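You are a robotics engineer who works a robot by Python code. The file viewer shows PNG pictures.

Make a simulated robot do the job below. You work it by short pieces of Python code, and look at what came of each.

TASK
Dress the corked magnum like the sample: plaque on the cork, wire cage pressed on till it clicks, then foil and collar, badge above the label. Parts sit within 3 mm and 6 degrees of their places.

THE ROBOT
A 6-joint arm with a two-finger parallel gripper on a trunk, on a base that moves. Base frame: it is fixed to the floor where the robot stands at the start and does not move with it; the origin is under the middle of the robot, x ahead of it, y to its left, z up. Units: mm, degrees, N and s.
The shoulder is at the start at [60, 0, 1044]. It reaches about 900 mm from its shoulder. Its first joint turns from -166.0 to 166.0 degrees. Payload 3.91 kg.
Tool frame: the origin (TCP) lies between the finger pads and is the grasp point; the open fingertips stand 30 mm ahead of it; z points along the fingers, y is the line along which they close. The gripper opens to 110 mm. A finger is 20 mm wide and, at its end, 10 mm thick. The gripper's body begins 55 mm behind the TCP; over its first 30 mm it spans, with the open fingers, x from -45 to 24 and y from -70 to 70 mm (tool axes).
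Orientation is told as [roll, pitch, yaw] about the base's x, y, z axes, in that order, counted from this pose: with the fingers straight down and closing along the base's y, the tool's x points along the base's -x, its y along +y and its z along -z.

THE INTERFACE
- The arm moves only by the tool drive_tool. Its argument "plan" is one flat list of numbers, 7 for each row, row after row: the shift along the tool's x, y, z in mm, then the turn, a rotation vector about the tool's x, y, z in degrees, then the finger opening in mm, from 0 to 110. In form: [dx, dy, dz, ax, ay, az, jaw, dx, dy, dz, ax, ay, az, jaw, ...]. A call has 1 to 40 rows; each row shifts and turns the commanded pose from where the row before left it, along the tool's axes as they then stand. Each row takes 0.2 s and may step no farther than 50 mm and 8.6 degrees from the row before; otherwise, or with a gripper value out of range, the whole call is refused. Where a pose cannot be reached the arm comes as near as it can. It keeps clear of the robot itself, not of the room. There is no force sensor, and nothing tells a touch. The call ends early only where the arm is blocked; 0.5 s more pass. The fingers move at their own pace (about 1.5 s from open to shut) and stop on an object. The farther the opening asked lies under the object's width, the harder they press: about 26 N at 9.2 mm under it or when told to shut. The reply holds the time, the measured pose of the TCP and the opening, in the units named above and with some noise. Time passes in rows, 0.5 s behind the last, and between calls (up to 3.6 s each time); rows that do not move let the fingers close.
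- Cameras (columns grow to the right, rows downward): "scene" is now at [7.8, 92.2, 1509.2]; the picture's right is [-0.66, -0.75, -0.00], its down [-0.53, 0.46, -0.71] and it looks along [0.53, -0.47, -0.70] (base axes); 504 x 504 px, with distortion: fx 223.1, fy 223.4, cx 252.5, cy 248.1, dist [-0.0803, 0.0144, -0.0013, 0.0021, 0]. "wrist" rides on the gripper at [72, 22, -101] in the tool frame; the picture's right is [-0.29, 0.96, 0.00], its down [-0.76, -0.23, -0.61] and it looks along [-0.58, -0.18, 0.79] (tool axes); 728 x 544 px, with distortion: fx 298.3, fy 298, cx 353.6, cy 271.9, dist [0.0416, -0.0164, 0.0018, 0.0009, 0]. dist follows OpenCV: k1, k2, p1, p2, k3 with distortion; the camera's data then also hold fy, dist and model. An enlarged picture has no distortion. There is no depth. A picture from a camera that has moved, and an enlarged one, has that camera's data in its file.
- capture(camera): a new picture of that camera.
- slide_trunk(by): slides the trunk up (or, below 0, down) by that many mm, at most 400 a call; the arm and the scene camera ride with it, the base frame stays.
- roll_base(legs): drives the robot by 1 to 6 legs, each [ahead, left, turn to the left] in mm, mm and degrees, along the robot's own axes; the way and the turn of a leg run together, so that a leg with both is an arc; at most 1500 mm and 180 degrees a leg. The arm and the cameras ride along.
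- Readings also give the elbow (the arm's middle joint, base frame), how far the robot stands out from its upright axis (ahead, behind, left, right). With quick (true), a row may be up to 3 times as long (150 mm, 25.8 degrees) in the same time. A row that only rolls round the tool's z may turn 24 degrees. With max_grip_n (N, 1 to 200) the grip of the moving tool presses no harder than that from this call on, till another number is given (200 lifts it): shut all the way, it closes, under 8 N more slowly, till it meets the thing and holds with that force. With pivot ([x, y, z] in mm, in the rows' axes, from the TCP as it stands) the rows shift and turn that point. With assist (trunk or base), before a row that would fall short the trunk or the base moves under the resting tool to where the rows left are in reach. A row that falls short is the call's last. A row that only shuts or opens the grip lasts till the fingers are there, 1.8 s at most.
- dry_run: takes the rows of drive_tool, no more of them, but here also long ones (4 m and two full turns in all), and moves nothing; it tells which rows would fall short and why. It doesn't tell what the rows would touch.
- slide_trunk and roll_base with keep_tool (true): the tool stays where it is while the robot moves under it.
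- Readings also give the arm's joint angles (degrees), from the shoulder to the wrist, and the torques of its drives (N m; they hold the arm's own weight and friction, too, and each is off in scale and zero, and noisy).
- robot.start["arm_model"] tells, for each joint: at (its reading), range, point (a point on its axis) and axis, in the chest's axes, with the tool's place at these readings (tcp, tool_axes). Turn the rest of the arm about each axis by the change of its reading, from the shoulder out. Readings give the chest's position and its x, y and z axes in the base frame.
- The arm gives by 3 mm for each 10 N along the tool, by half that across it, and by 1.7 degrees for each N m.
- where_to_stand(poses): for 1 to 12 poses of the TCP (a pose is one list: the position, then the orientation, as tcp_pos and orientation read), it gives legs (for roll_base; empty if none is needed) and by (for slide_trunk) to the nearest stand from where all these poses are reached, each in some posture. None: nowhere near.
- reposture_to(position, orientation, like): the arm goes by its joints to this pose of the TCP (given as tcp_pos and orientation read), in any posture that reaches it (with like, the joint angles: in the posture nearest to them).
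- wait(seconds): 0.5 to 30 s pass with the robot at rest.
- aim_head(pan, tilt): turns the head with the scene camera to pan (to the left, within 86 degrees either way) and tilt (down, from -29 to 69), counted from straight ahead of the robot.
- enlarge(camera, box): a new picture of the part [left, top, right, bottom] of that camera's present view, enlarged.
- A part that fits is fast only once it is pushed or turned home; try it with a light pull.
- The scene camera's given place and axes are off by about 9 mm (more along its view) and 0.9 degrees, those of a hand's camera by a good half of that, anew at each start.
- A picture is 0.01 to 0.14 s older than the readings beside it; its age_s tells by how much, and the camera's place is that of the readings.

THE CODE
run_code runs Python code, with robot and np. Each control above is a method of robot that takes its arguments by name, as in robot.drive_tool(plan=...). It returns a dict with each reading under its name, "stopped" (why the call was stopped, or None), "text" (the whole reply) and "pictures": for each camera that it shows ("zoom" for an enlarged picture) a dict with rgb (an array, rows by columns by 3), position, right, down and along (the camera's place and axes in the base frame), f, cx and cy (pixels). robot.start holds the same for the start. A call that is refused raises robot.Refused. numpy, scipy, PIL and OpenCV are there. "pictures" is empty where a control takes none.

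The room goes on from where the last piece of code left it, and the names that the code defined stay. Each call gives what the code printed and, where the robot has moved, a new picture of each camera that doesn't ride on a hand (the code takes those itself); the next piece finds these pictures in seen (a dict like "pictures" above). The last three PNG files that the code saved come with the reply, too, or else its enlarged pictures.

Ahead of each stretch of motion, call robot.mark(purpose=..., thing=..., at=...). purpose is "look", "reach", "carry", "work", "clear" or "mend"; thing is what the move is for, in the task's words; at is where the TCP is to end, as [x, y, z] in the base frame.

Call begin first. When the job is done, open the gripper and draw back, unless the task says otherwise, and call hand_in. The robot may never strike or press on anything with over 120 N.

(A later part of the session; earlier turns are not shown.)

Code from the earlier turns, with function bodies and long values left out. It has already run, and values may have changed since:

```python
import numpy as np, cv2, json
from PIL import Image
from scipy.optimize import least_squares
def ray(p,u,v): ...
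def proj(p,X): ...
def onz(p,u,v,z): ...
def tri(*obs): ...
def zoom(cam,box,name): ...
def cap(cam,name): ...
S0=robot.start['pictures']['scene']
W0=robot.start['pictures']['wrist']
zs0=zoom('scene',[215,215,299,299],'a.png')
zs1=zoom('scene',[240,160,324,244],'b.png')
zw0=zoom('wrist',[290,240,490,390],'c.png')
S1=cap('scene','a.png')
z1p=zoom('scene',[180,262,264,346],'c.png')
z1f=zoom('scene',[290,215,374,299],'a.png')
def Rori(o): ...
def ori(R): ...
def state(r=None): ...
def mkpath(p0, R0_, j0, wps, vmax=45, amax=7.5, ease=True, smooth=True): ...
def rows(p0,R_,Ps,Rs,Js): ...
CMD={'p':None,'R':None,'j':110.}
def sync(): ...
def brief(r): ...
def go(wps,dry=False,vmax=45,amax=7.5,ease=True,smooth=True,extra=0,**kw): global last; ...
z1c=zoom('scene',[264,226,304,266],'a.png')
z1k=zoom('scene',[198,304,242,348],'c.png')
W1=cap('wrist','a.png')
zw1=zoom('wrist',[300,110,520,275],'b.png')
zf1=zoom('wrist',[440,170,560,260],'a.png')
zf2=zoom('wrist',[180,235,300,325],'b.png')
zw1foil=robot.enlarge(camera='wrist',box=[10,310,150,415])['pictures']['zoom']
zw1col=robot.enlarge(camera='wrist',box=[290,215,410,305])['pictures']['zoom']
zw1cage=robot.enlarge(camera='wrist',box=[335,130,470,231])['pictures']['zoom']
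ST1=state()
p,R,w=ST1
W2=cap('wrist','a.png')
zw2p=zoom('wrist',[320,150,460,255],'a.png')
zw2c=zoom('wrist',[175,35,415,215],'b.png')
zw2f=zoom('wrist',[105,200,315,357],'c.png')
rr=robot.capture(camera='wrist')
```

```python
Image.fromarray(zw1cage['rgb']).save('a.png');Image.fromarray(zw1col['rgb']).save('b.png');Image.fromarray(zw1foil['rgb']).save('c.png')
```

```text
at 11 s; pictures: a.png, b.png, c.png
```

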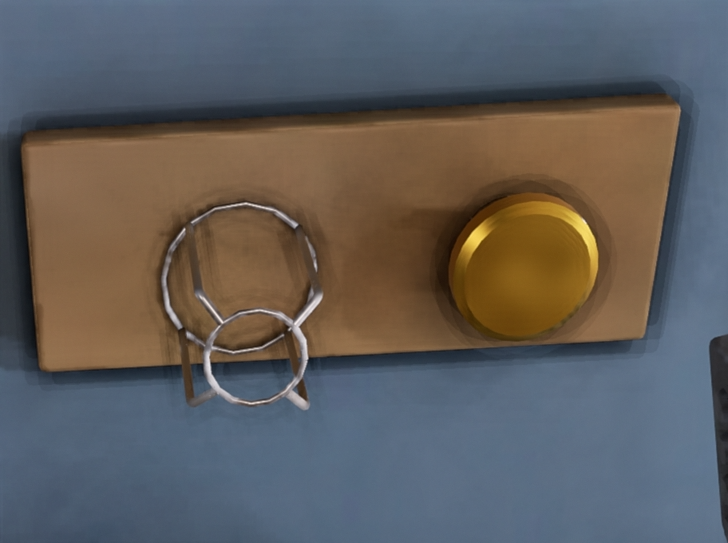

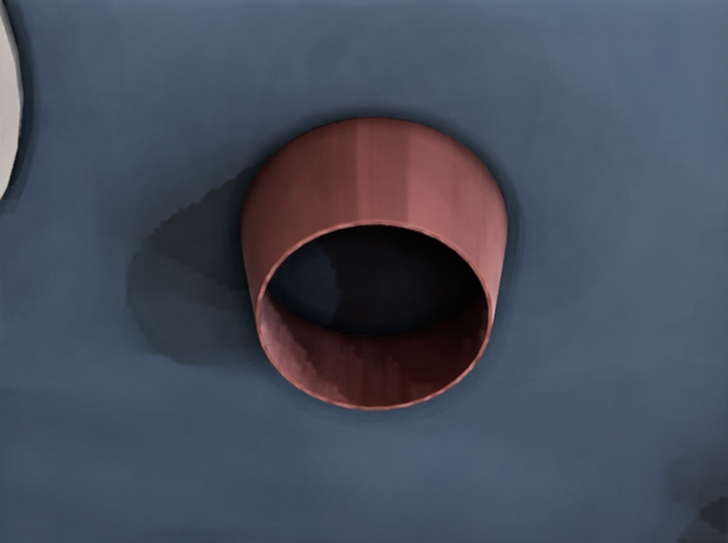

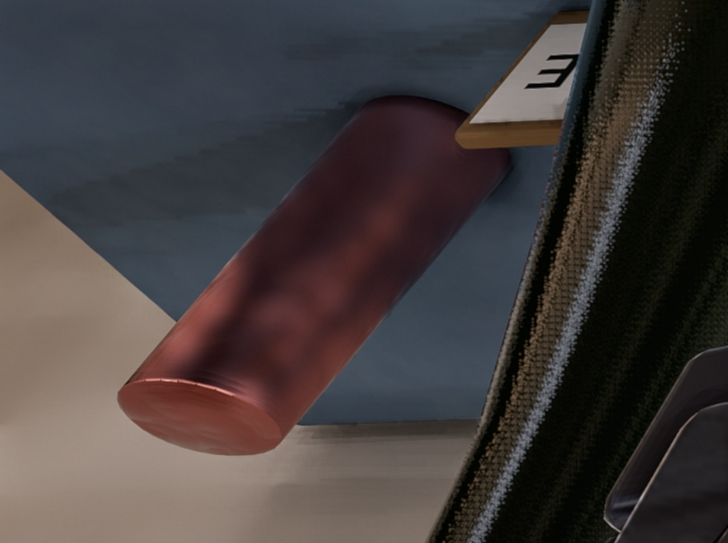

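```python
Mw=np.array([[-0.2898,0.9570,0.0],[-0.7588,-0.2297,-0.6095],[-0.5833,-0.1767,0.7927]]).T
u_,_,v_=np.linalg.svd(Mw);Mw=u_@v_; tw=np.array([71.75,21.7,-101.3])
def camR(p):
    A=np.array([p['right'],p['down'],p['along']],float).T
    u,_,v=np.linalg.svd(A);return u@v
def toolof(p):
    R=camR(p)@Mw.T; return np.array(p['position'])-R@tw,R
def iswrist(p): return p['rgb'].shape[1]>=600 or p.get('w',False)
def nxy(p,uv):
    uv=np.atleast_2d(np.array(uv,float)); f=p['f'];fy=p.get('fy',f)
    if p.get('dist') is not None:
        K=np.array([[f,0,p['cx']],[0,fy,p['cy']],[0,0,1.]])
        return cv2.undistortPointsIter(uv[:,None],K,np.array(p['dist'],float),None,None,(3,100,1e-10))[:,0]
    return np.c_[(uv[:,0]-p['cx'])/f,(uv[:,1]-p['cy'])/fy]
class BA:
    def __init__(s): s.v={};s.pri={};s.ob=[];s.rc={}
    def var(s,n,x,sig=None):
        s.v[n]=np.atleast_1d(np.array(x,float))
        if sig is not None: s.pri[n]=(s.v[n].copy(),np.array(sig,float))
    def key(s,p):
        k=('w' if iswrist(p) else 's')+str(np.round(p['position'],1))
        if k not in s.v: s.var(k,np.zeros(6),[.3]*3+[.05]*3)
        return k
    def cam(s,p,V=None):
        V=V or s.v
        d=V['dw'] if iswrist(p) else V['ds']
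        if id(p) not in s.rc: s.rc[id(p)]=(p,camR(p),('w' if iswrist(p) else 's')+str(np.round(p['position'],1)))
        _,R,k=s.rc[id(p)]
        o=np.array(p['position'])+R@d[:3]; R=R@cv2.Rodrigues(np.radians(d[3:]))[0]
        if k in V: o=o+V[k][:3];R=cv2.Rodrigues(np.radians(V[k][3:]))[0]@R
        return o,R
    def fix(s,p):
        o,R=s.cam(p);q=dict(p);q.update(position=o,right=R[:,0],down=R[:,1],along=R[:,2]);return q
    def pt(s,p,fn,uv,sig=1.):
        s.key(p); xy=nxy(p,uv)[0]
        if isinstance(fn,str): fn=(lambda n:lambda V:V[n][:3])(fn)
        def res(V):
            o,R=s.cam(p,V);c=R.T@(fn(V)-o);return (c[:2]/c[2]-xy)*p['f']/sig
        s.ob.append(res)
    def toolpt(s,p,fn,uv,sig=1.):
        xy=nxy(p,uv)[0]
        def res(V):
            d=V['dw'];o=tw+Mw@d[:3];R=Mw@cv2.Rodrigues(np.radians(d[3:]))[0]
            c=R.T@(fn(V)-o);return (c[:2]/c[2]-xy)*p['f']/sig
        s.ob.append(res)
    def circ(s,p,fn,uv,sig=1.):
        s.key(p); xy=nxy(p,uv);h=np.c_[xy,np.ones(len(xy))]
        if isinstance(fn,str): fn=(lambda n:lambda V:V[n])(fn)
        def res(V):
            o,R=s.cam(p,V);c=fn(V)
            def g(h):
                d=h@R.T;X=o+d*((c[2]-o[2])/d[:,2])[:,None];return np.linalg.norm(X[:,:2]-c[:2],axis=1)-c[3]
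            e=1e-5;g0=g(h);gr=np.hypot(g(h+[e,0,0])-g0,g(h+[0,e,0])-g0)/e
            return g0/gr*p['f']/sig
        s.ob.append(res)
    def solve(s,show=None):
        ks=list(s.v);ix=np.cumsum([0]+[len(s.v[k]) for k in ks])
        un=lambda x:{k:x[ix[i]:ix[i+1]] for i,k in enumerate(ks)}
        def F(x):
            V=un(x);return np.concatenate([f(V) for f in s.ob]+[(V[k]-m)/sg for k,(m,sg) in s.pri.items()])
        sol=least_squares(F,np.concatenate([s.v[k] for k in ks]),loss='soft_l1',f_scale=2,x_scale='jac',max_nfev=40)
        s.v=un(sol.x);C=np.linalg.pinv(sol.jac.T@sol.jac);s.sd=un(np.sqrt(np.diag(C)))
        print('rms',np.sqrt(np.mean(sol.fun**2)))
        for k in ks:
            if show is None or k in show: print(k,s.v[k],'+-',s.sd[k])
        print('bad',[(i,np.round(f(s.v),1)) for i,f in enumerate(s.ob) if np.abs(f(s.v)).max()>3])
B=BA()
B.var('dw',np.zeros(6),[3.5]*3+[.5]*3);B.var('ds',np.zeros(6),[6,6,9]+[.8]*3)
B.var('fing',[10,30,0.3],[.5,.7,.5])
for p in (S0,W0): B.var(B.key(p),np.zeros(6),[1.5,1.5,.7,.07,.07,.15])
def fp(sx,sy,w): return lambda V:np.array([sx*V['fing'][0],sy*(w/2+V['fing'][2]),V['fing'][1]])
B.toolpt(zf1,fp(1,1,110.1),(171,140),3);B.toolpt(zf1,fp(-1,1,110.1),(187,366),3)
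B.toolpt(zf2,fp(1,-1,110.1),(423,101),3);B.toolpt(zf2,fp(-1,-1,110.1),(523,265),3)
B.toolpt(zw2p,fp(1,1,64),(505,292),3);B.toolpt(zw2f,fp(1,-1,64),(635,142),2);B.toolpt(zw2f,fp(-1,-1,64),(686,240),2)
B.var('cork',[592,-596,1098,12.5]);B.var('foil',[827,-953,833,22]);B.var('plaque',[522,-325,735,14]);B.var('ctop',[529,-390,761,12]);B.var('cbot',[529,-390,714,19])
B.var('collar',[653,-434,742,29]);B.var('colb',[34.,703]);B.var('bz',[712])
for k,x in dict(bNL=[493,-286],bFL=[550,-285],bNR=[492,-443],bFR=[549,-443],tNL=[416,-67],tNR=[420,-1120]).items(): B.var(k,x)
bd=lambda k:lambda V:np.r_[V[k],V['bz']]
tb=lambda k:lambda V:np.r_[V[k],V['colb'][1]]
for k,l in dict(bNL=[(zs0,177,384),(z1k,19,360),(zw0,627,163),(zw1cage,681,105),(zw2p,565,117)],bFL=[(zs0,129,341),(z1k,31,205),(zw0,635,235),(zw1cage,646,339),(zw2p,350,438)],bNR=[(zs0,328,278),(z1k,482,316),(zw0,360,223),(zw1cage,22,143),(zw2c,86,41)],bFR=[(zs0,279,238),(z1k,471,163),(zw0,380,290),(zw1cage,39,371),(zw2c,39,326)]).items():
    for p,u,v in l: B.pt(p,bd(k),(u,v),3)
for p,u,v in [(S0,215.5,323),(S1,137.5,357.5),(W0,584,224),(W1,671,70),(W2,699,215)]: B.pt(p,tb('tNL'),(u,v),1.5)
for p,u,v in [(S1,416.5,328),(W0,107,345)]: B.pt(p,tb('tNR'),(u,v),1.5)
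B.pt(zs1,'cork',(258,49),2);B.circ(z1c,'cork',[(268,85),(300,92),(322,118),(300,145),(268,151),(235,143),(215,118),(235,92)],3)
B.pt(zs1,'foil',(301,119),2);B.circ(z1f,'foil',[(322,155),(352,177),(325,193),(293,170)],2);B.circ(zw1foil,'foil',[(118,396),(160,379),(230,392),(283,435),(240,455),(160,437)],3)
B.pt(zs0,'plaque',(191,313),2);B.pt(z1k,'plaque',(128,232),2.5);B.pt(zw0,'plaque',(574,246),2)
B.circ(zw2p,'plaque',[(225,139),(300,165),(342,240),(315,318),(228,356),(150,328),(114,248),(145,170)],3)
B.circ(zw1cage,'plaque',[(530,214),(590,265),(465,282),(520,336)],3)
B.pt(zs0,'ctop',(248,243),1.5);B.pt(z1k,'ctop',(314,163),1.5);B.pt(zw0,'ctop',(470,309),1.5)
B.circ(zw2c,'ctop',[(215,357),(258,365),(290,392),(302,430),(285,466),(245,477),(200,460),(177,410),(187,375)],2)
B.circ(zw1cage,'ctop',[(257,311),(304,357),(255,403),(207,360)],1.5)
B.pt(zs0,'cbot',(248,284),1.5);B.pt(z1k,'cbot',(327,232),2);B.pt(zw0,'cbot',(457,250),1.5)
B.circ(zw2c,'cbot',[(280,251),(330,266),(370,310),(380,360),(360,405),(305,427),(255,410),(218,375),(207,310)],2)
B.circ(zw1cage,'cbot',[(245,204),(315,265),(235,352),(164,285),(175,245),(280,213)],1.5)
B.pt(zs0,'collar',(188,155),2);B.pt(z1p,'collar',(339,186),1.5)
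B.circ(zw2f,'collar',[(135,156),(200,166),(270,198),(320,255),(333,310),(305,350),(245,364),(170,350),(90,305),(50,235),(70,180)],2.5)
B.circ(zw1col,'collar',[(375,220),(494,315),(375,411),(255,315),(290,248),(460,248)],2)
cb=lambda V:np.r_[V['collar'][:2],V['colb'][1],V['colb'][0]]
B.circ(zw2f,cb,[(215,45),(290,60),(370,108),(410,165),(170,54)],2.5)
B.circ(zw1col,cb,[(375,117),(300,138),(255,180),(450,138),(495,182)],2)
B.circ(z1p,cb,[(340,260),(310,251),(372,249)],2)
B.solve()
print(toolof(W2)[0],ori(toolof(W2)[1]))
```

```text
rms 0.4993728536185222
dw [-2.82 -5.98 -4.24 -0.52  0.42  0.  ] +- [0.39 0.55 1.17 0.12 0.13 0.11]
ds [ 5.42 -0.37  6.88 -0.92 -0.51  0.05] +- [4.37 3.34 3.35 0.19 0.26 0.19]
fing [ 9.94 29.99  0.64] +- [0.16 0.69 0.33]
s[   7.8   92.2 1509.2] [ 0.03  0.14 -0.05  0.02 -0.   -0.03] +- [1.27 1.29 0.69 0.06 0.06 0.11]
w[  39.2 -381.6 1166.5] [ 0.   -1.11  0.01 -0.03  0.   -0.09] +- [1.24 1.24 0.66 0.07 0.06 0.13]
cork [ 597.96 -597.96 1076.91   12.64] +- [2.79 2.11 2.58 0.35]
foil [ 841.54 -961.67  795.29   23.59] +- [4.58 4.87 3.46 0.51]
plaque [ 520.36 -319.56  715.99   15.05] +- [0.93 0.66 2.18 0.19]
ctop [ 528.29 -386.35  739.61   11.33] +- [0.88 0.46 1.85 0.13]
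cbot [ 528.2  -386.34  691.82   19.28] +- [0.88 0.53 1.96 0.16]
collar [ 654.16 -428.63  718.73   30.92] +- [1.22 0.68 1.65 0.22]
colb [ 36.61 678.23] +- [0.57 1.83]
bz [688.58] +- [1.77]
bNL [ 490.1  -280.56] +- [0.76 0.77]
bFL [ 549.14 -279.11] +- [0.96 0.82]
bNR [ 493.96 -440.  ] +- [0.88 0.71]
bFR [ 552.68 -438.82] +- [1.05 0.75]
tNL [415.41 -57.39] +- [1.15 2.  ]
tNR [  441.64 -1146.93] +- [4.6  5.68]
s[  83.3 -454.7 1513.2] [ 0.01 -0.02  0.   -0.01 -0.    0.  ] +- [0.3  0.3  0.3  0.05 0.05 0.05]
w[ 379.9 -417.9 1091.7] [-0.03  0.18  0.03  0.01 -0.01  0.04] +- [0.28 0.3  0.29 0.05 0.05 0.05]
w[ 454.3 -360.7  907.3] [ 0.03 -0.12 -0.03  0.01  0.01 -0.03] +- [0.29 0.29 0.3  0.05 0.05 0.05]
bad []
[ 519.81 -325.57  805.54] [ 0.04  0.36 45.12]
at 11 s; pictures: none, as the robot has not moved
```

```python
R45=Rori([0,0,45])
r=go([([520.4,-320.3,770],R45,56),([520.5,-319.8,735],R45,50)],vmax=25)
W3=cap('wrist','a.png')
print(toolof(W3)[0],ori(toolof(W3)[1]))
zw3=zoom('wrist',[285,185,435,297],'b.png')
zw3c=zoom('wrist',[110,90,310,290],'c.png')
```

```text
{'t': 12.4, 'stopped': None, 'tcp_pos': [521.1, -319.0, 734.9], 'orientation': [0.1, 0.4, 45.1], 'width': 49.9, 'joint angles': [-34.2, 64.7, 0.0, 77.9, -0.1, 37.5, -10.7], 'joint torques': [-0.79, -17.68, 0.61, -4.71, 0.06, -0.1, 0.26], 'elbow': [373.8, -417.8, 1228.7]}
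err [ 0.6  0.8 -0.1] [-0.21  0.35  0.1 ]
[ 520.27 -319.49  733.37] [-0.06  0.36 45.05]
at 12 s; pictures: scene, a.png, b.png, c.png
```

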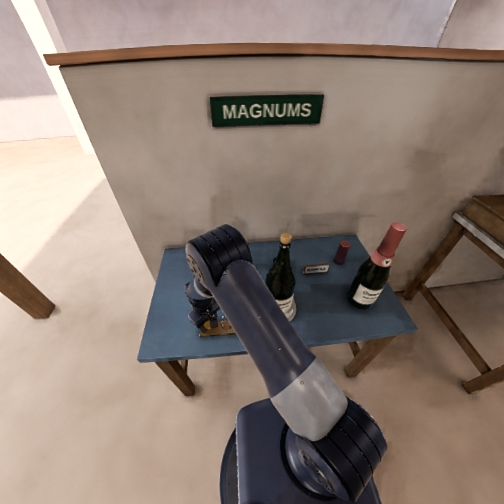

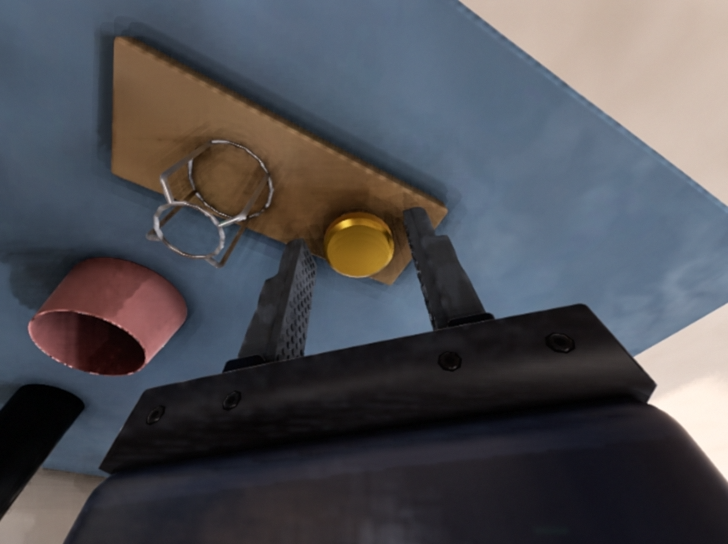

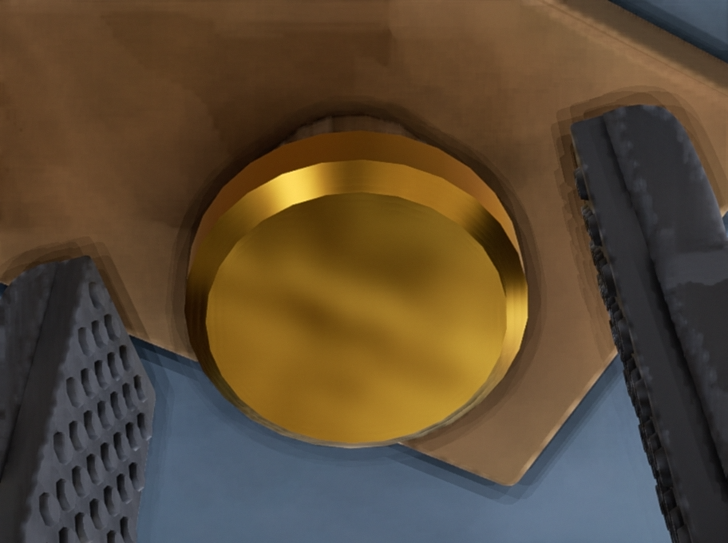

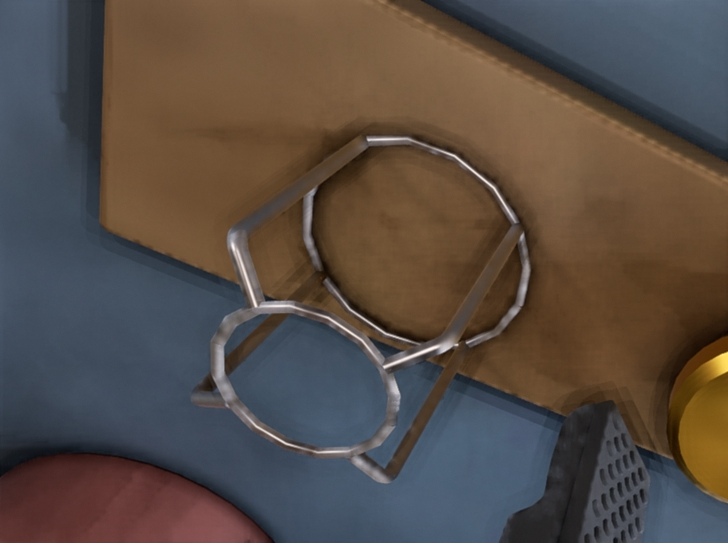

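```python
B.circ(zw3,'plaque',[(360,194),(440,210),(490,255),(507,320),(480,390),(400,437),(350,443),(270,424),(220,375),(207,315),(230,250),(290,206)],2.5)
B.var('pl2',[17.3,2,8])
B.circ(zw3,lambda V:np.r_[V['plaque'][:2],V['plaque'][2]-V['pl2'][1],V['pl2'][0]],[(365,160),(440,176),(500,222),(528,295),(290,172),(225,212),(187,295)],2.5)
B.circ(zw3,lambda V:np.r_[V['plaque'][:2],V['plaque'][2]-V['pl2'][2],V['pl2'][0]],[(365,130),(440,147),(490,185),(290,141),(235,177)],2.5)
B.toolpt(zw3,fp(1,1,49.9),(570,124),3);B.toolpt(zw3,fp(1,-1,49.9),(90,255),2.5);B.toolpt(zw3,fp(-1,-1,49.9),(156,397),3)
B.circ(zw3c,'ctop',[(260,305),(330,320),(380,362),(395,405),(370,444),(320,453),(260,430),(222,385),(218,340)],2.5)
B.circ(zw3c,'cbot',[(385,141),(450,157),(500,198),(526,265),(505,325),(420,344),(350,310),(309,240),(311,200)],2.5)
B.pt(zw3c,bd('bFR'),(100,229),3);B.pt(zw3,bd('bFL'),(513,488),4)
B.var('leg',[45.,19.3,736])
def legtop(k): return lambda V:np.r_[V['ctop'][:2]+V['leg'][1]*np.array([np.cos(np.radians(V['leg'][0]+90*k)),np.sin(np.radians(V['leg'][0]+90*k))]),V['leg'][2]]
for k,uv in ((2,(237,236)),(1,(447,343)),(0,(389,476)),(3,(199,397))): B.pt(zw3c,legtop(k),uv,3)
for k,uv in ((2,(199,305)),(1,(343,391)),(0,(288,501)),(3,(152,433))): B.pt(zw2c,legtop(k),uv,3)
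B.solve(show=['dw','ds','fing','cork','plaque','pl2','ctop','cbot','leg','bz','colb','collar','foil'])
pt_,Rt_=toolof(W3);print(Rt_.T@(B.v['plaque'][:3]-pt_))
```

```text
rms 0.5093913116232437
dw [-2.84 -5.55 -4.29 -0.37  0.43  0.03] +- [0.32 0.52 1.02 0.1  0.11 0.11]
ds [ 5.92 -0.01  5.87 -0.93 -0.51  0.08] +- [4.43 3.33 3.22 0.19 0.26 0.19]
fing [ 9.9  29.99  0.69] +- [0.14 0.69 0.25]
cork [ 597.92 -598.58 1076.22   12.66] +- [2.74 2.09 2.48 0.35]
foil [ 842.04 -963.12  793.6    23.64] +- [4.5  4.83 3.26 0.51]
plaque [ 520.23 -319.14  714.31   15.16] +- [0.75 0.49 1.54 0.14]
ctop [ 528.28 -386.42  738.03   11.46] +- [0.67 0.35 1.28 0.1 ]
cbot [ 527.98 -386.33  690.44   19.33] +- [0.73 0.4  1.51 0.14]
collar [ 653.77 -428.73  717.96   30.93] +- [1.14 0.56 1.5  0.22]
colb [ 36.75 677.51] +- [0.57 1.7 ]
bz [687.72] +- [1.47]
pl2 [17.38  2.33  8.66] +- [0.21 0.46 0.5 ]
leg [ 41.51  19.4  733.5 ] +- [0.55 0.21 1.31]
bad []
[-0.34  0.3  19.06]
at 12 s; pictures: none, as the robot has not moved
```

```python
r=robot.drive_tool(plan=[0,0,0,0,0,0,0],max_grip_n=12);last=r;brief(r);CMD['j']=0
zw4=zoom('wrist',[285,185,435,297],'a.png')
```

```text
{'t': 14.0, 'stopped': None, 'tcp_pos': [520.9, -319.1, 736.0], 'orientation': [0.0, 0.0, 45.1], 'width': 33.2, 'joint angles': [-34.3, 64.6, 0.0, 78.2, -0.2, 37.2, -10.6], 'joint torques': [-1.12, -18.09, 1.18, -4.4, -0.02, -0.17, 0.38], 'elbow': [371.5, -420.3, 1231.6]}
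at 14 s; pictures: scene, a.png
```

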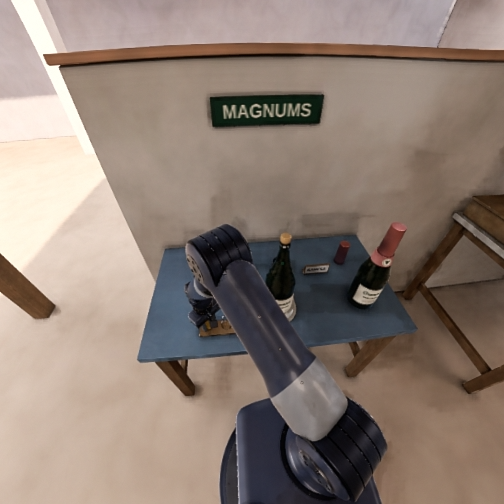

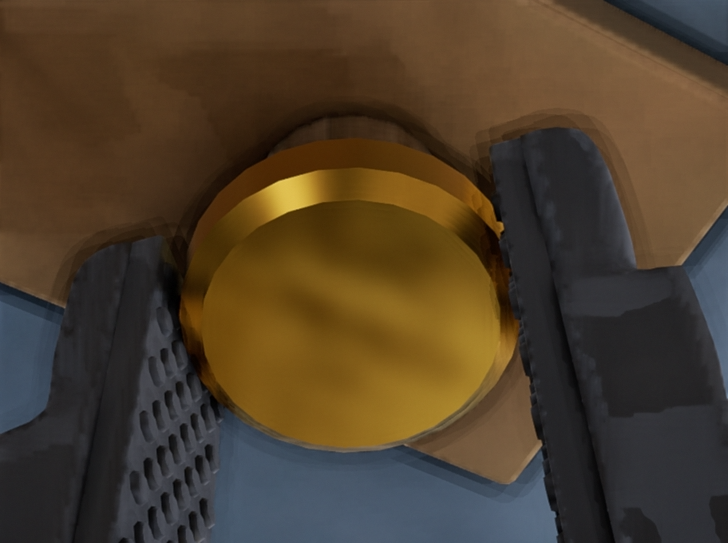

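```python
print(toolof(zw4)[0],ori(toolof(zw4)[1]))
robot.mark(purpose='carry',thing='plaque',at=[598,-598,1098])
r=go([([520.5,-319.8,770],R45,0),([535,-375,1000],R45,0),([572,-525,1140],R45,0)])
W5=cap('wrist','a.png');print(toolof(W5)[0],ori(toolof(W5)[1]))
uv=proj(B.fix(W5),B.v['cork'][:3])[0];print(uv)
zw5=zoom('wrist',[uv[0]-65,uv[1]-55,uv[0]+65,uv[1]+42],'b.png')
zw5p=zoom('wrist',[285,185,435,297],'c.png')
```

```text
[ 520.04 -319.37  734.29] [-0.02  0.26 45.08]
{'t': 17.0, 'stopped': None, 'tcp_pos': [571.6, -524.2, 1140.8], 'orientation': [0.0, 0.0, 45.1], 'width': 33.2, 'joint angles': [-9.2, 25.7, 0.0, 65.8, -0.1, 88.5, -35.8], 'joint torques': [-1.31, -11.43, 0.66, -8.59, -0.06, -0.01, 0.37], 'elbow': [241.5, -577.0, 1384.5]}
err [-0.4  0.8  0.8] [0.  0.  0.1]
[ 570.38 -523.33 1139.52] [-0.08  0.16 44.98]
[218.72 193.34]
at 17 s; pictures: scene, a.png, b.png, c.png
```

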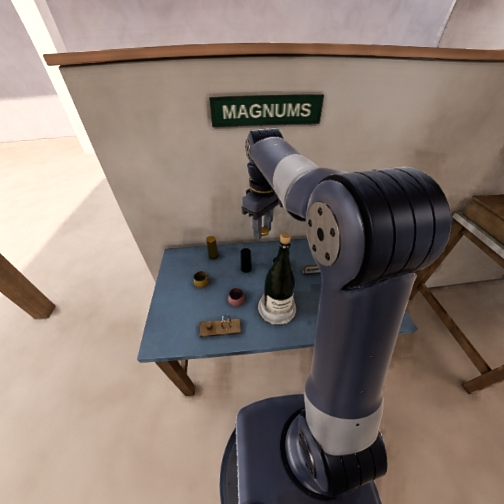

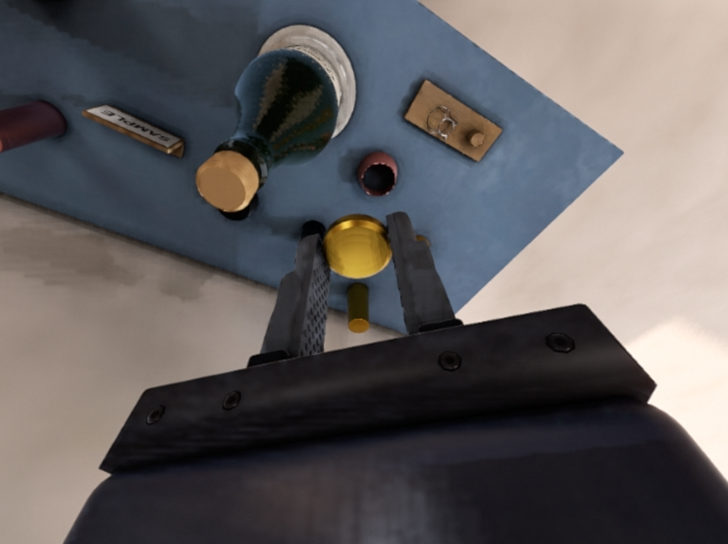

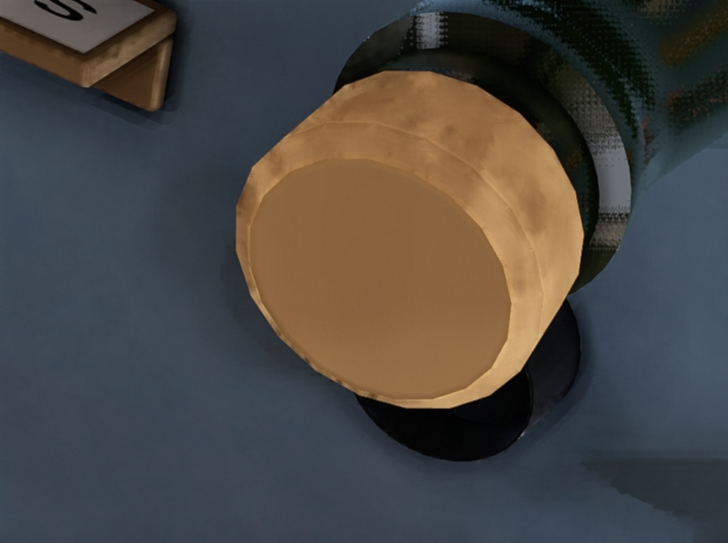

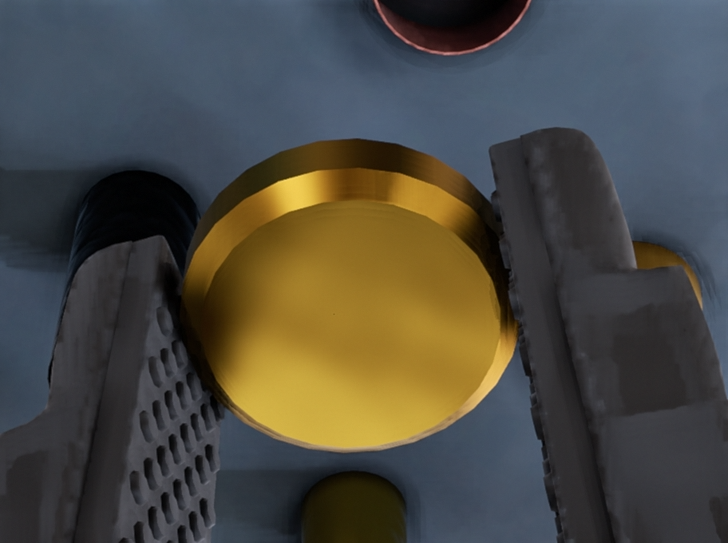

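```python
zs5=zoom('scene',[246,208,298,260],'a.png')
zw5b=zoom('wrist',[340,60,520,200],'b.png')
zw5l=zoom('wrist',[220,15,380,135],'c.png')
```

```text
at 17 s; pictures: a.png, b.png, c.png
```

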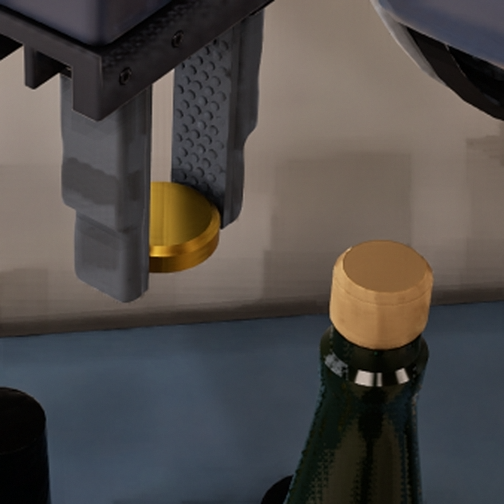

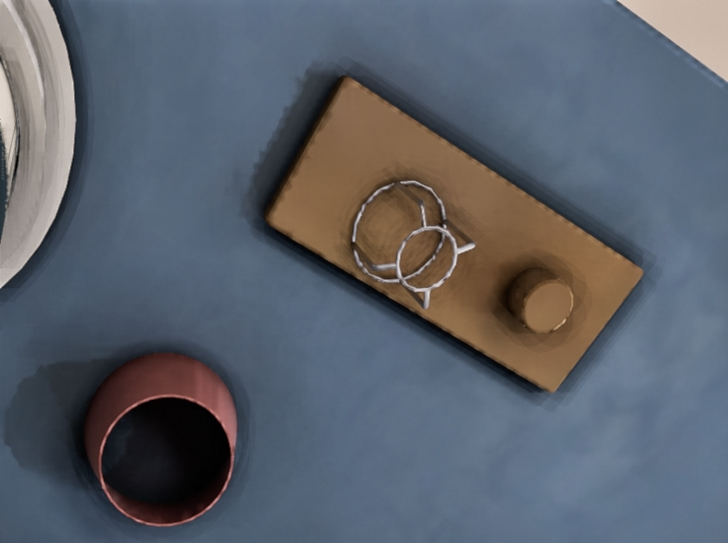

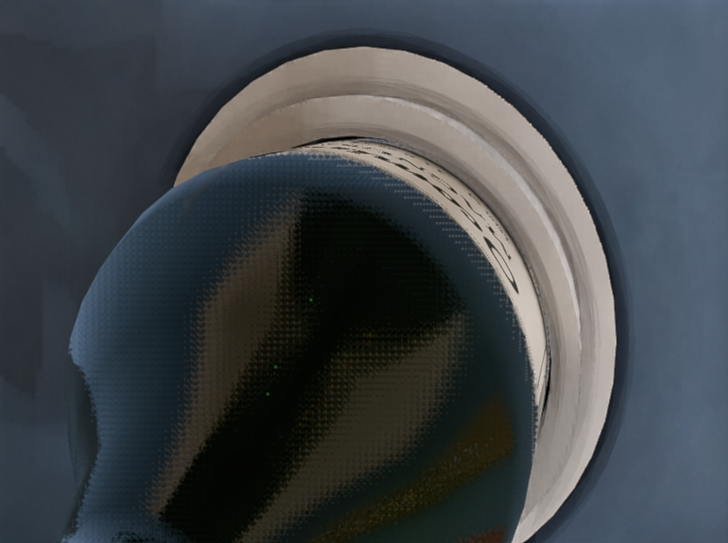

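```python
B.circ(zw5,'cork',[(335,157),(385,165),(450,197),(490,240),(511,305),(502,355),(460,392),(415,399),(355,382),(300,345),(262,295),(249,240),(262,190),(295,165)],3)
B.var('ck2',[15.5,3,20])
B.circ(zw5,lambda V:np.r_[V['cork'][:2],V['cork'][2]-V['ck2'][1],V['ck2'][0]],[(335,123),(400,131),(470,167),(520,225),(541,290),(236,235),(248,175),(440,408),(490,396)],3)
B.circ(zw5,lambda V:np.r_[V['cork'][:2],V['cork'][2]-V['ck2'][2],V['ck2'][0]],[(385,71),(430,72),(480,87),(525,117),(560,160),(583,230)],3)
B.circ(zs5,'cork',[(385,240),(425,264),(383,291),(344,264)],2)
B.circ(z1c,lambda V:np.r_[V['cork'][:2],V['cork'][2]-V['ck2'][2],V['ck2'][0]],[(262,228),(225,216),(300,221)],3)
B.circ(zs5,lambda V:np.r_[V['cork'][:2],V['cork'][2]-V['ck2'][2],V['ck2'][0]],[(380,349),(350,340),(410,343)],2.5)
# held plaque
B.var('hp',[0,0,18.5])
def held(p,name='hp',dz=lambda V:0,rad=None):
    pt_,Rt_=toolof(p);k=B.key(p)
    return lambda V:np.r_[pt_+V[k][:3]+Rt_@(V[name][:3]+[0,0,dz(V)]),rad(V)]
B.circ(zw5p,held(W5,rad=lambda V:V['plaque'][3]),[(355,200),(430,214),(483,258),(502,320),(478,392),(400,443),(345,448),(265,429),(218,382),(204,320),(226,256),(285,212)],2.5)
B.circ(zw5p,held(W5,dz=lambda V:V['pl2'][2],rad=lambda V:V['pl2'][0]),[(358,139),(430,154),(480,190),(285,150),(230,186)],2.5)
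B.circ(zs5,held(W5,rad=lambda V:V['plaque'][3]),[(165,245),(195,237),(212,215),(165,182)],2)
B.circ(zs5,held(W5,dz=lambda V:V['pl2'][2],rad=lambda V:V['pl2'][0]),[(165,272),(195,265),(214,250)],2)
B.toolpt(zw5p,fp(1,1,33.2),(489,147),3);B.toolpt(zw5p,fp(1,-1,33.2),(164,235),2.5)
B.pt(zw5b,'ctop',(427,259),1.5);B.pt(zw5b,'cbot',(399,231),1.5)
for k,uv in dict(bNL=(644,270),bFL=(553,392),bNR=(345,77),bFR=(265,220)).items(): B.pt(zw5b,bd(k),uv,2.5)
B.circ(zw5b,'collar',[(170,395),(234,455),(165,527),(99,462)],2);B.circ(zw5b,cb,[(162,352),(115,369),(210,370)],2)
B.pt(W5,tb('tNL'),(624,153),1.5)
B.solve(show=['dw','ds','fing','cork','ck2','hp','plaque','pl2','ctop','cbot','leg','bz','colb','collar','foil'])
```

```text
rms 0.5353463923879302
dw [-2.65 -5.73 -4.79 -0.46  0.34  0.08] +- [0.26 0.5  0.91 0.09 0.09 0.1 ]
ds [ 5.21  3.67  8.19 -0.77 -0.47  0.15] +- [2.18 2.01 1.94 0.14 0.17 0.11]
fing [ 9.91 29.96  0.82] +- [0.13 0.69 0.2 ]
cork [ 595.02 -597.66 1075.8    12.93] +- [0.86 0.43 1.46 0.12]
foil [ 837.28 -959.64  796.65   23.47] +- [3.36 3.71 2.7  0.49]
plaque [ 519.7  -319.55  715.38   15.12] +- [0.65 0.44 1.37 0.11]
ctop [ 527.61 -386.53  739.02   11.42] +- [0.57 0.33 1.14 0.1 ]
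cbot [ 527.44 -386.5   691.45   19.28] +- [0.62 0.37 1.31 0.13]
collar [ 653.09 -429.05  718.78   30.89] +- [0.82 0.5  1.22 0.18]
colb [ 36.73 678.41] +- [0.5  1.47]
bz [688.94] +- [1.26]
pl2 [17.31  2.22  8.25] +- [0.19 0.44 0.4 ]
leg [ 41.4   19.33 734.5 ] +- [0.54 0.2  1.18]
ck2 [15.38  2.64 20.59] +- [0.16 0.36 0.42]
hp [-0.3   0.01 18.41] +- [0.71 0.27 1.29]
bad []
at 17 s; pictures: none, as the robot has not moved
```

```python
r=go([([592,-588,1134],R45,0),([595,-597.7,1118],R45,0)],vmax=30)
W6=cap('wrist','c.png');print(toolof(W6)[0],ori(toolof(W6)[1]))
zw6=zoom('wrist',[275,160,435,280],'a.png')
zs6=zoom('scene',[264,216,306,258],'b.png')
```

```text
{'t': 18.4, 'stopped': None, 'tcp_pos': [596.9, -597.5, 1119.8], 'orientation': [0.0, 0.0, 45.1], 'width': 33.2, 'joint angles': [-0.2, 29.0, 0.0, 64.9, -0.1, 86.1, -44.8], 'joint torques': [-1.27, -13.65, 0.66, -8.13, 0.01, -0.11, 0.37], 'elbow': [260.3, -597.7, 1377.5]}
err [1.9 0.2 1.8] [0.  0.  0.1]
[ 595.26 -597.8  1118.76] [-0.02  0.12 44.99]
at 18 s; pictures: scene, c.png, a.png, b.png
```

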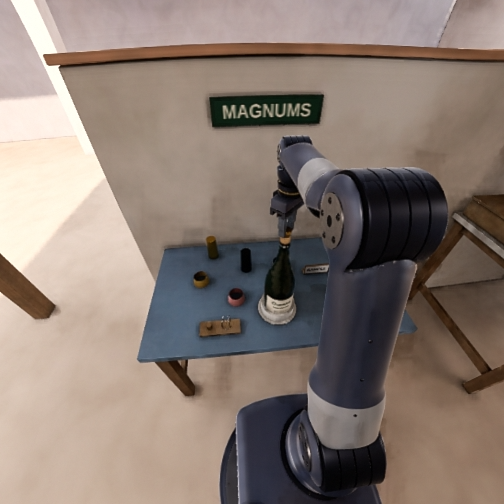

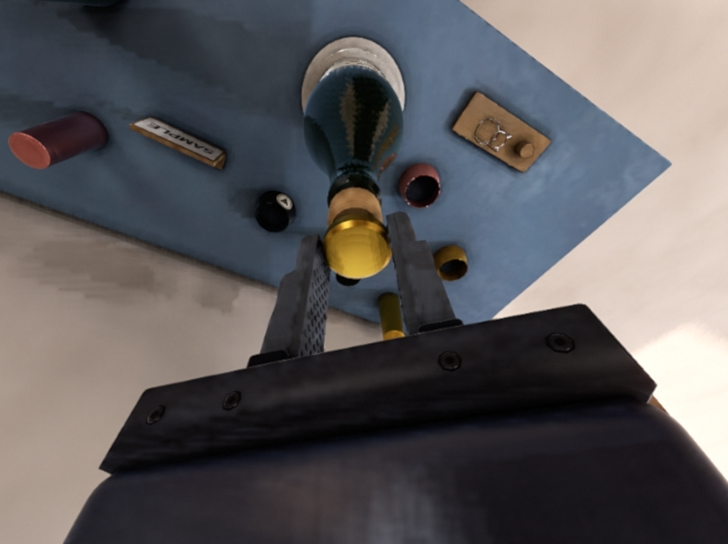

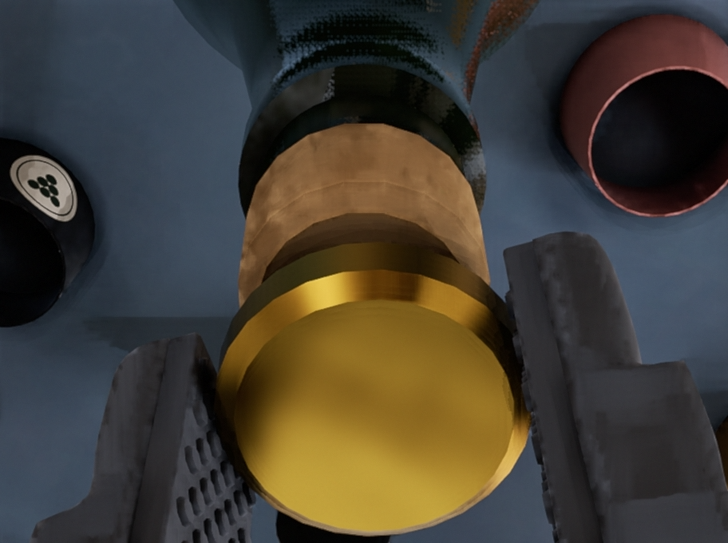

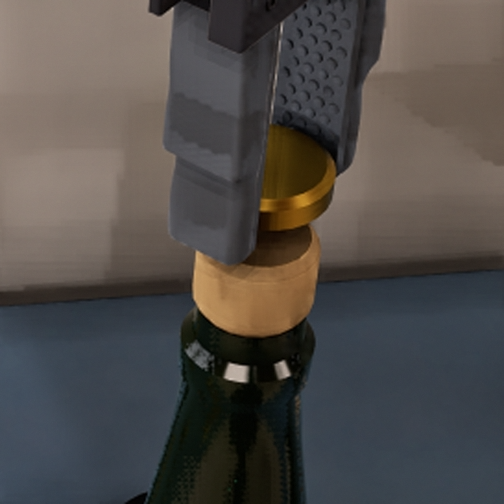

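```python
ckc=lambda i:(lambda V:np.r_[V['cork'][:2],V['cork'][2]-V['ck2'][i],V['ck2'][0]])
B.circ(zw6,'cork',[(355,213),(385,214),(420,227),(445,246),(320,223),(287,242),(268,268)],2.5)
B.circ(zw6,ckc(1),[(350,181),(390,183),(430,199),(305,192),(270,218),(239,290)],3)
B.circ(zw6,ckc(2),[(345,124),(385,124),(420,136),(450,158),(305,136),(275,158)],2.5)
B.circ(zs6,ckc(2),[(255,337),(220,326),(290,330)],2.5)
B.circ(zs6,'cork',[(275,265),(300,256),(310,240)],2.5)
B.circ(zs6,held(W6,rad=lambda V:V['plaque'][3]),[(275,199),(305,192),(326,168),(285,126)],2.5)
B.circ(zs6,held(W6,dz=lambda V:V['pl2'][2],rad=lambda V:V['pl2'][0]),[(275,230),(305,224),(328,205)],2.5)
B.circ(zw6,'collar',[(670,67),(589,160),(660,216),(610,100)],2)
zw6f=zoom('wrist',[0,90,130,188],'a.png')
B.solve(show=['dw','ds','fing','cork','ck2','hp','plaque','pl2'])
pt_,Rt_=toolof(W6);print('plaque-cork',pt_+B.v[B.key(W6)][:3]+Rt_@B.v['hp']-B.v['cork'][:3])
```

```text
rms 0.5327967999865569
dw [-2.7  -5.78 -4.74 -0.47  0.36  0.07] +- [0.25 0.5  0.91 0.09 0.08 0.09]
ds [ 5.06  4.09  7.59 -0.73 -0.45  0.14] +- [2.18 1.96 1.85 0.14 0.17 0.1 ]
fing [ 9.91 29.96  0.8 ] +- [0.13 0.69 0.2 ]
cork [ 596.08 -598.04 1074.94   12.97] +- [0.58 0.32 1.15 0.09]
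plaque [ 520.11 -319.31  714.58   15.22] +- [0.62 0.42 1.3  0.1 ]
pl2 [17.41  2.21  8.3 ] +- [0.18 0.43 0.37]
ck2 [15.53  2.89 20.66] +- [0.12 0.32 0.35]
hp [-0.9  -0.13 19.45] +- [0.62 0.25 1.18]
bad []
plaque-cork [-0.32  0.97 24.22]
at 18 s; pictures: a.png
```

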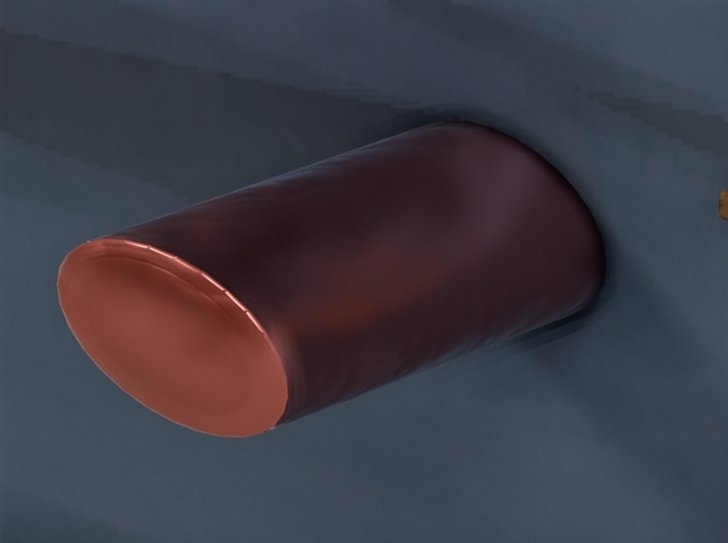

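```python
r=go([([595.4,-598.7,1108],R45,0),([595.4,-598.7,1095.7],R45,0)],vmax=8)
zw7=zoom('wrist',[275,160,435,280],'a.png');print(toolof(zw7)[0],ori(toolof(zw7)[1]))
zs7=zoom('scene',[264,216,306,258],'b.png')
```

```text
{'t': 19.5, 'stopped': None, 'tcp_pos': [596.0, -598.2, 1097.5], 'orientation': [-0.1, 0.0, 45.1], 'width': 33.2, 'joint angles': [0.0, 29.7, 0.0, 67.6, -0.1, 82.6, -45.0], 'joint torques': [0.43, -11.02, 0.64, -7.61, -0.27, -0.46, 0.26], 'elbow': [264.7, -597.7, 1373.8]}
err [0.6 0.5 1.8] [-0.07 -0.07  0.1 ]
[ 595.31 -598.91 1096.85] [-0.05  0.13 45.1 ]
at 20 s; pictures: scene, a.png, b.png
```

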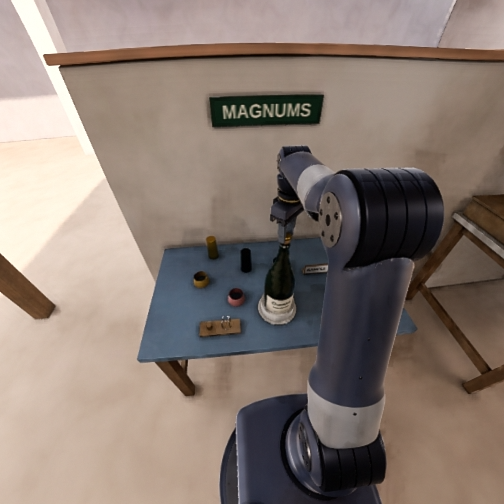

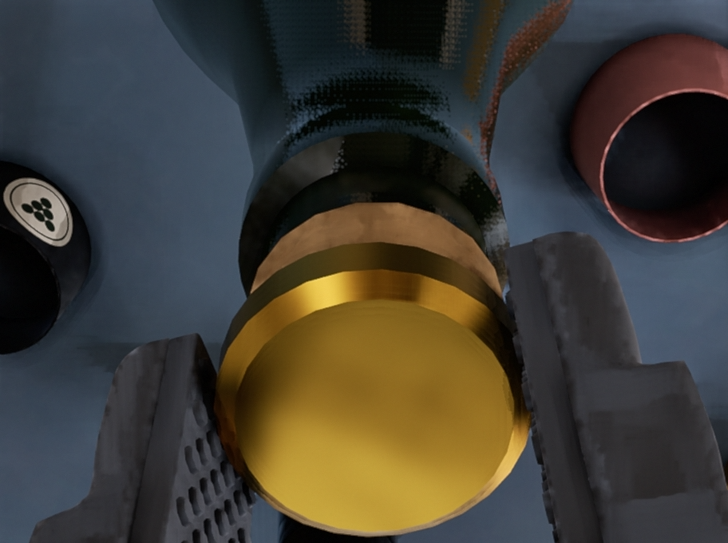

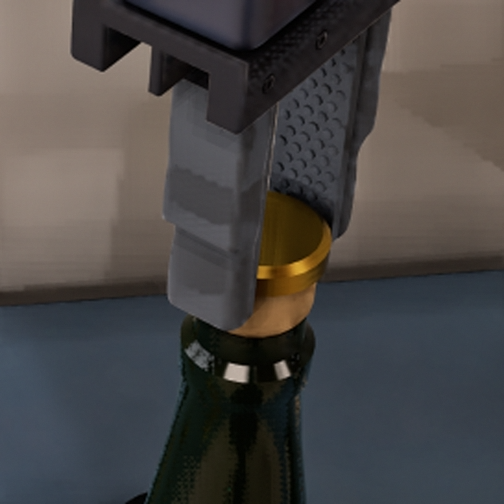

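```python
robot.mark(purpose='clear',thing='plaque',at=[595,-598,1125])
Rc=Rori([0,0,41.4])
r=robot.drive_tool(plan=[0,0,0,0,0,0,48]);last=r;CMD['j']=48
robot.mark(purpose='reach',thing='wire cage',at=[528,-386,735])
r=go([([595,-597,1122],R45,54),([570,-520,1120],R45,60),([535,-405,950],Rc,60),([528,-386.5,800],Rc,60),([528,-386.5,775],Rc,60)])
W8=cap('wrist','c.png');print(toolof(W8)[0],ori(toolof(W8)[1]))
zw8=zoom('wrist',[275,140,435,260],'a.png')
zs8=zoom('scene',[264,216,306,258],'b.png')
```

```text
{'t': 24.5, 'stopped': None, 'tcp_pos': [527.8, -383.5, 776.0], 'orientation': [-0.1, 0.2, 41.6], 'width': 60.2, 'joint angles': [-27.1, 57.0, 0.0, 85.7, -0.2, 37.4, -14.4], 'joint torques': [-0.07, -16.02, 0.62, -4.85, 0.07, -0.01, 0.25], 'elbow': [368.3, -466.6, 1266.5]}
err [-0.2  3.   1. ] [-0.21  0.08  0.2 ]
[ 528.52 -384.9   775.34] [-0.03  0.3  41.76]
at 24 s; pictures: scene, c.png, a.png, b.png
```

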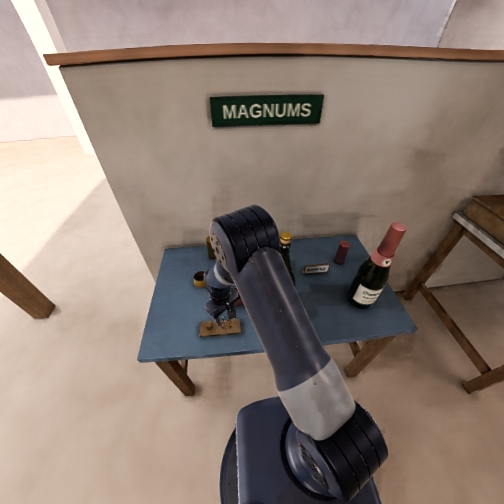

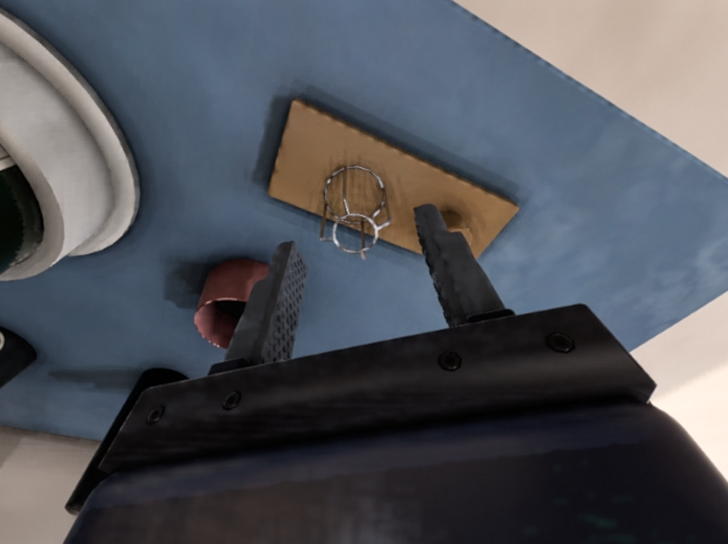

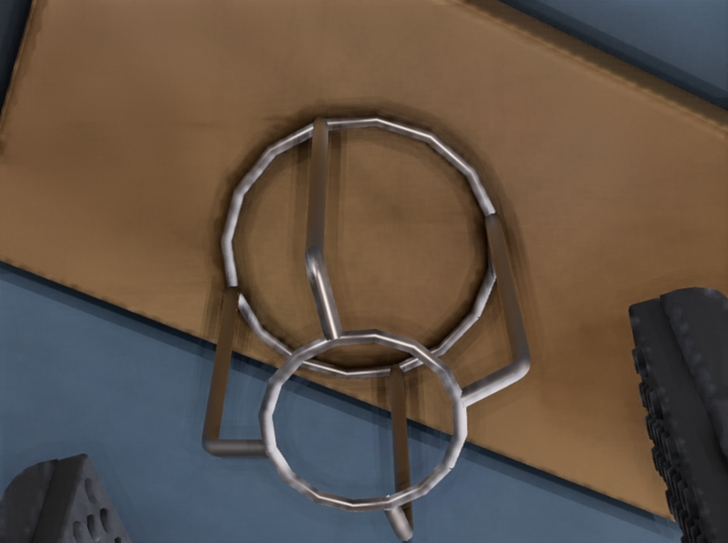

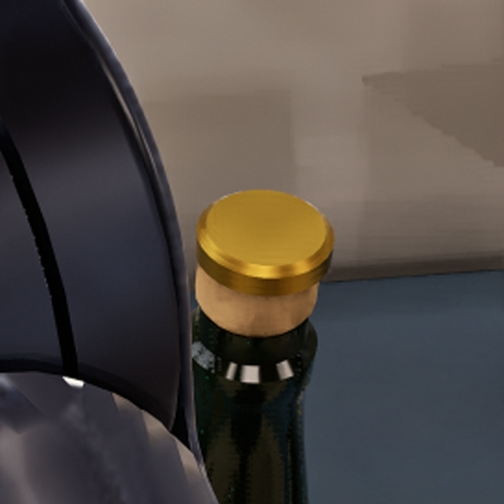

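```python
B.circ(zw8,'ctop',[(375,336),(430,357),(460,410),(448,465),(400,499),(355,505),(300,486),(268,430),(280,378)],2.5)
B.circ(zw8,'cbot',[(375,122),(430,138),(470,172),(492,275),(450,340),(360,372),(270,342),(228,245),(238,195),(270,153)],2.5)
for k,uv in ((2,(315,258)),(1,(524,368)),(3,(210,446))): B.pt(zw8,legtop(k),uv,3)
B.var('pon',[1077.])
B.circ(zs8,lambda V:np.r_[V['cork'][:2],V['pon'],V['plaque'][3]],[(265,190),(326,228),(264,265),(204,226)],2.5)
B.circ(zs8,lambda V:np.r_[V['cork'][:2],V['pon']-V['pl2'][2],V['pl2'][0]],[(262,295),(222,286),(305,287)],2.5)
B.circ(zs8,ckc(2),[(255,337),(220,326),(290,330)],2.5)
B.circ(zw6f,'foil',[(58,280),(90,242),(150,248),(230,296),(280,360),(287,410),(240,437),(160,410),(85,345)],3)
B.var('foilb',[27.])
fb=lambda V:np.r_[V['foil'][:2],V['colb'][1],V['foilb']]
B.circ(zw6f,fb,[(460,123),(520,145),(575,195),(604,260)],3)
B.circ(z1f,fb,[(288,295),(262,283),(310,290)],2)
B.circ(zw1foil,fb,[(395,96),(440,102),(370,102)],3)
B.solve(show=['dw','ds','cork','pon','ctop','cbot','leg','bz','foil','foilb','colb'])
```

```text
rms 0.5309373142946856
dw [-2.76 -5.96 -4.81 -0.54  0.38  0.04] +- [0.23 0.49 0.9  0.08 0.08 0.09]
ds [ 4.89  3.7   8.06 -0.75 -0.43  0.19] +- [1.75 1.69 1.48 0.12 0.14 0.09]
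cork [ 596.1  -598.02 1075.     12.97] +- [0.58 0.32 1.14 0.09]
foil [ 837.54 -959.8   796.85   23.28] +- [1.47 1.41 1.5  0.24]
ctop [ 527.85 -386.43  739.28   11.41] +- [0.5  0.28 1.08 0.08]
cbot [ 527.91 -386.47  691.27   19.33] +- [0.54 0.31 1.22 0.11]
colb [ 36.6  678.68] +- [0.45 1.37]
bz [688.93] +- [1.23]
leg [ 41.29  19.37 734.91] +- [0.43 0.16 1.11]
pon [1077.61] +- [1.3]
foilb [26.64] +- [0.89]
bad []
at 24 s; pictures: none, as the robot has not moved
```

```python
r=go([([527.7,-386.9,733],Rori([0,0,41.2]),56)],vmax=20)
zw9=zoom('wrist',[265,170,465,320],'a.png');print(toolof(zw9)[0],ori(toolof(zw9)[1]))
pt_,Rt_=toolof(zw9);print(Rt_.T@(B.v['ctop'][:3]-pt_),Rt_.T@(B.v['cbot'][:3]-pt_))
```

```text
{'t': 26.0, 'stopped': None, 'tcp_pos': [527.6, -386.2, 735.5], 'orientation': [-0.2, 0.0, 41.3], 'width': 56.0, 'joint angles': [-27.2, 62.5, 0.0, 84.4, -0.3, 32.9, -13.9], 'joint torques': [-0.82, -17.34, 0.72, -3.69, -0.07, -0.26, 0.29], 'elbow': [385.9, -458.3, 1239.4]}
err [-0.1  0.7  2.5] [-0.15 -0.13  0.1 ]
[ 527.5  -384.01  733.54] [-0.22  0.11 41.35]
[ 1.35 -2.06 -5.72] [ 1.24 -1.95 42.28]
at 26 s; pictures: scene, a.png
```

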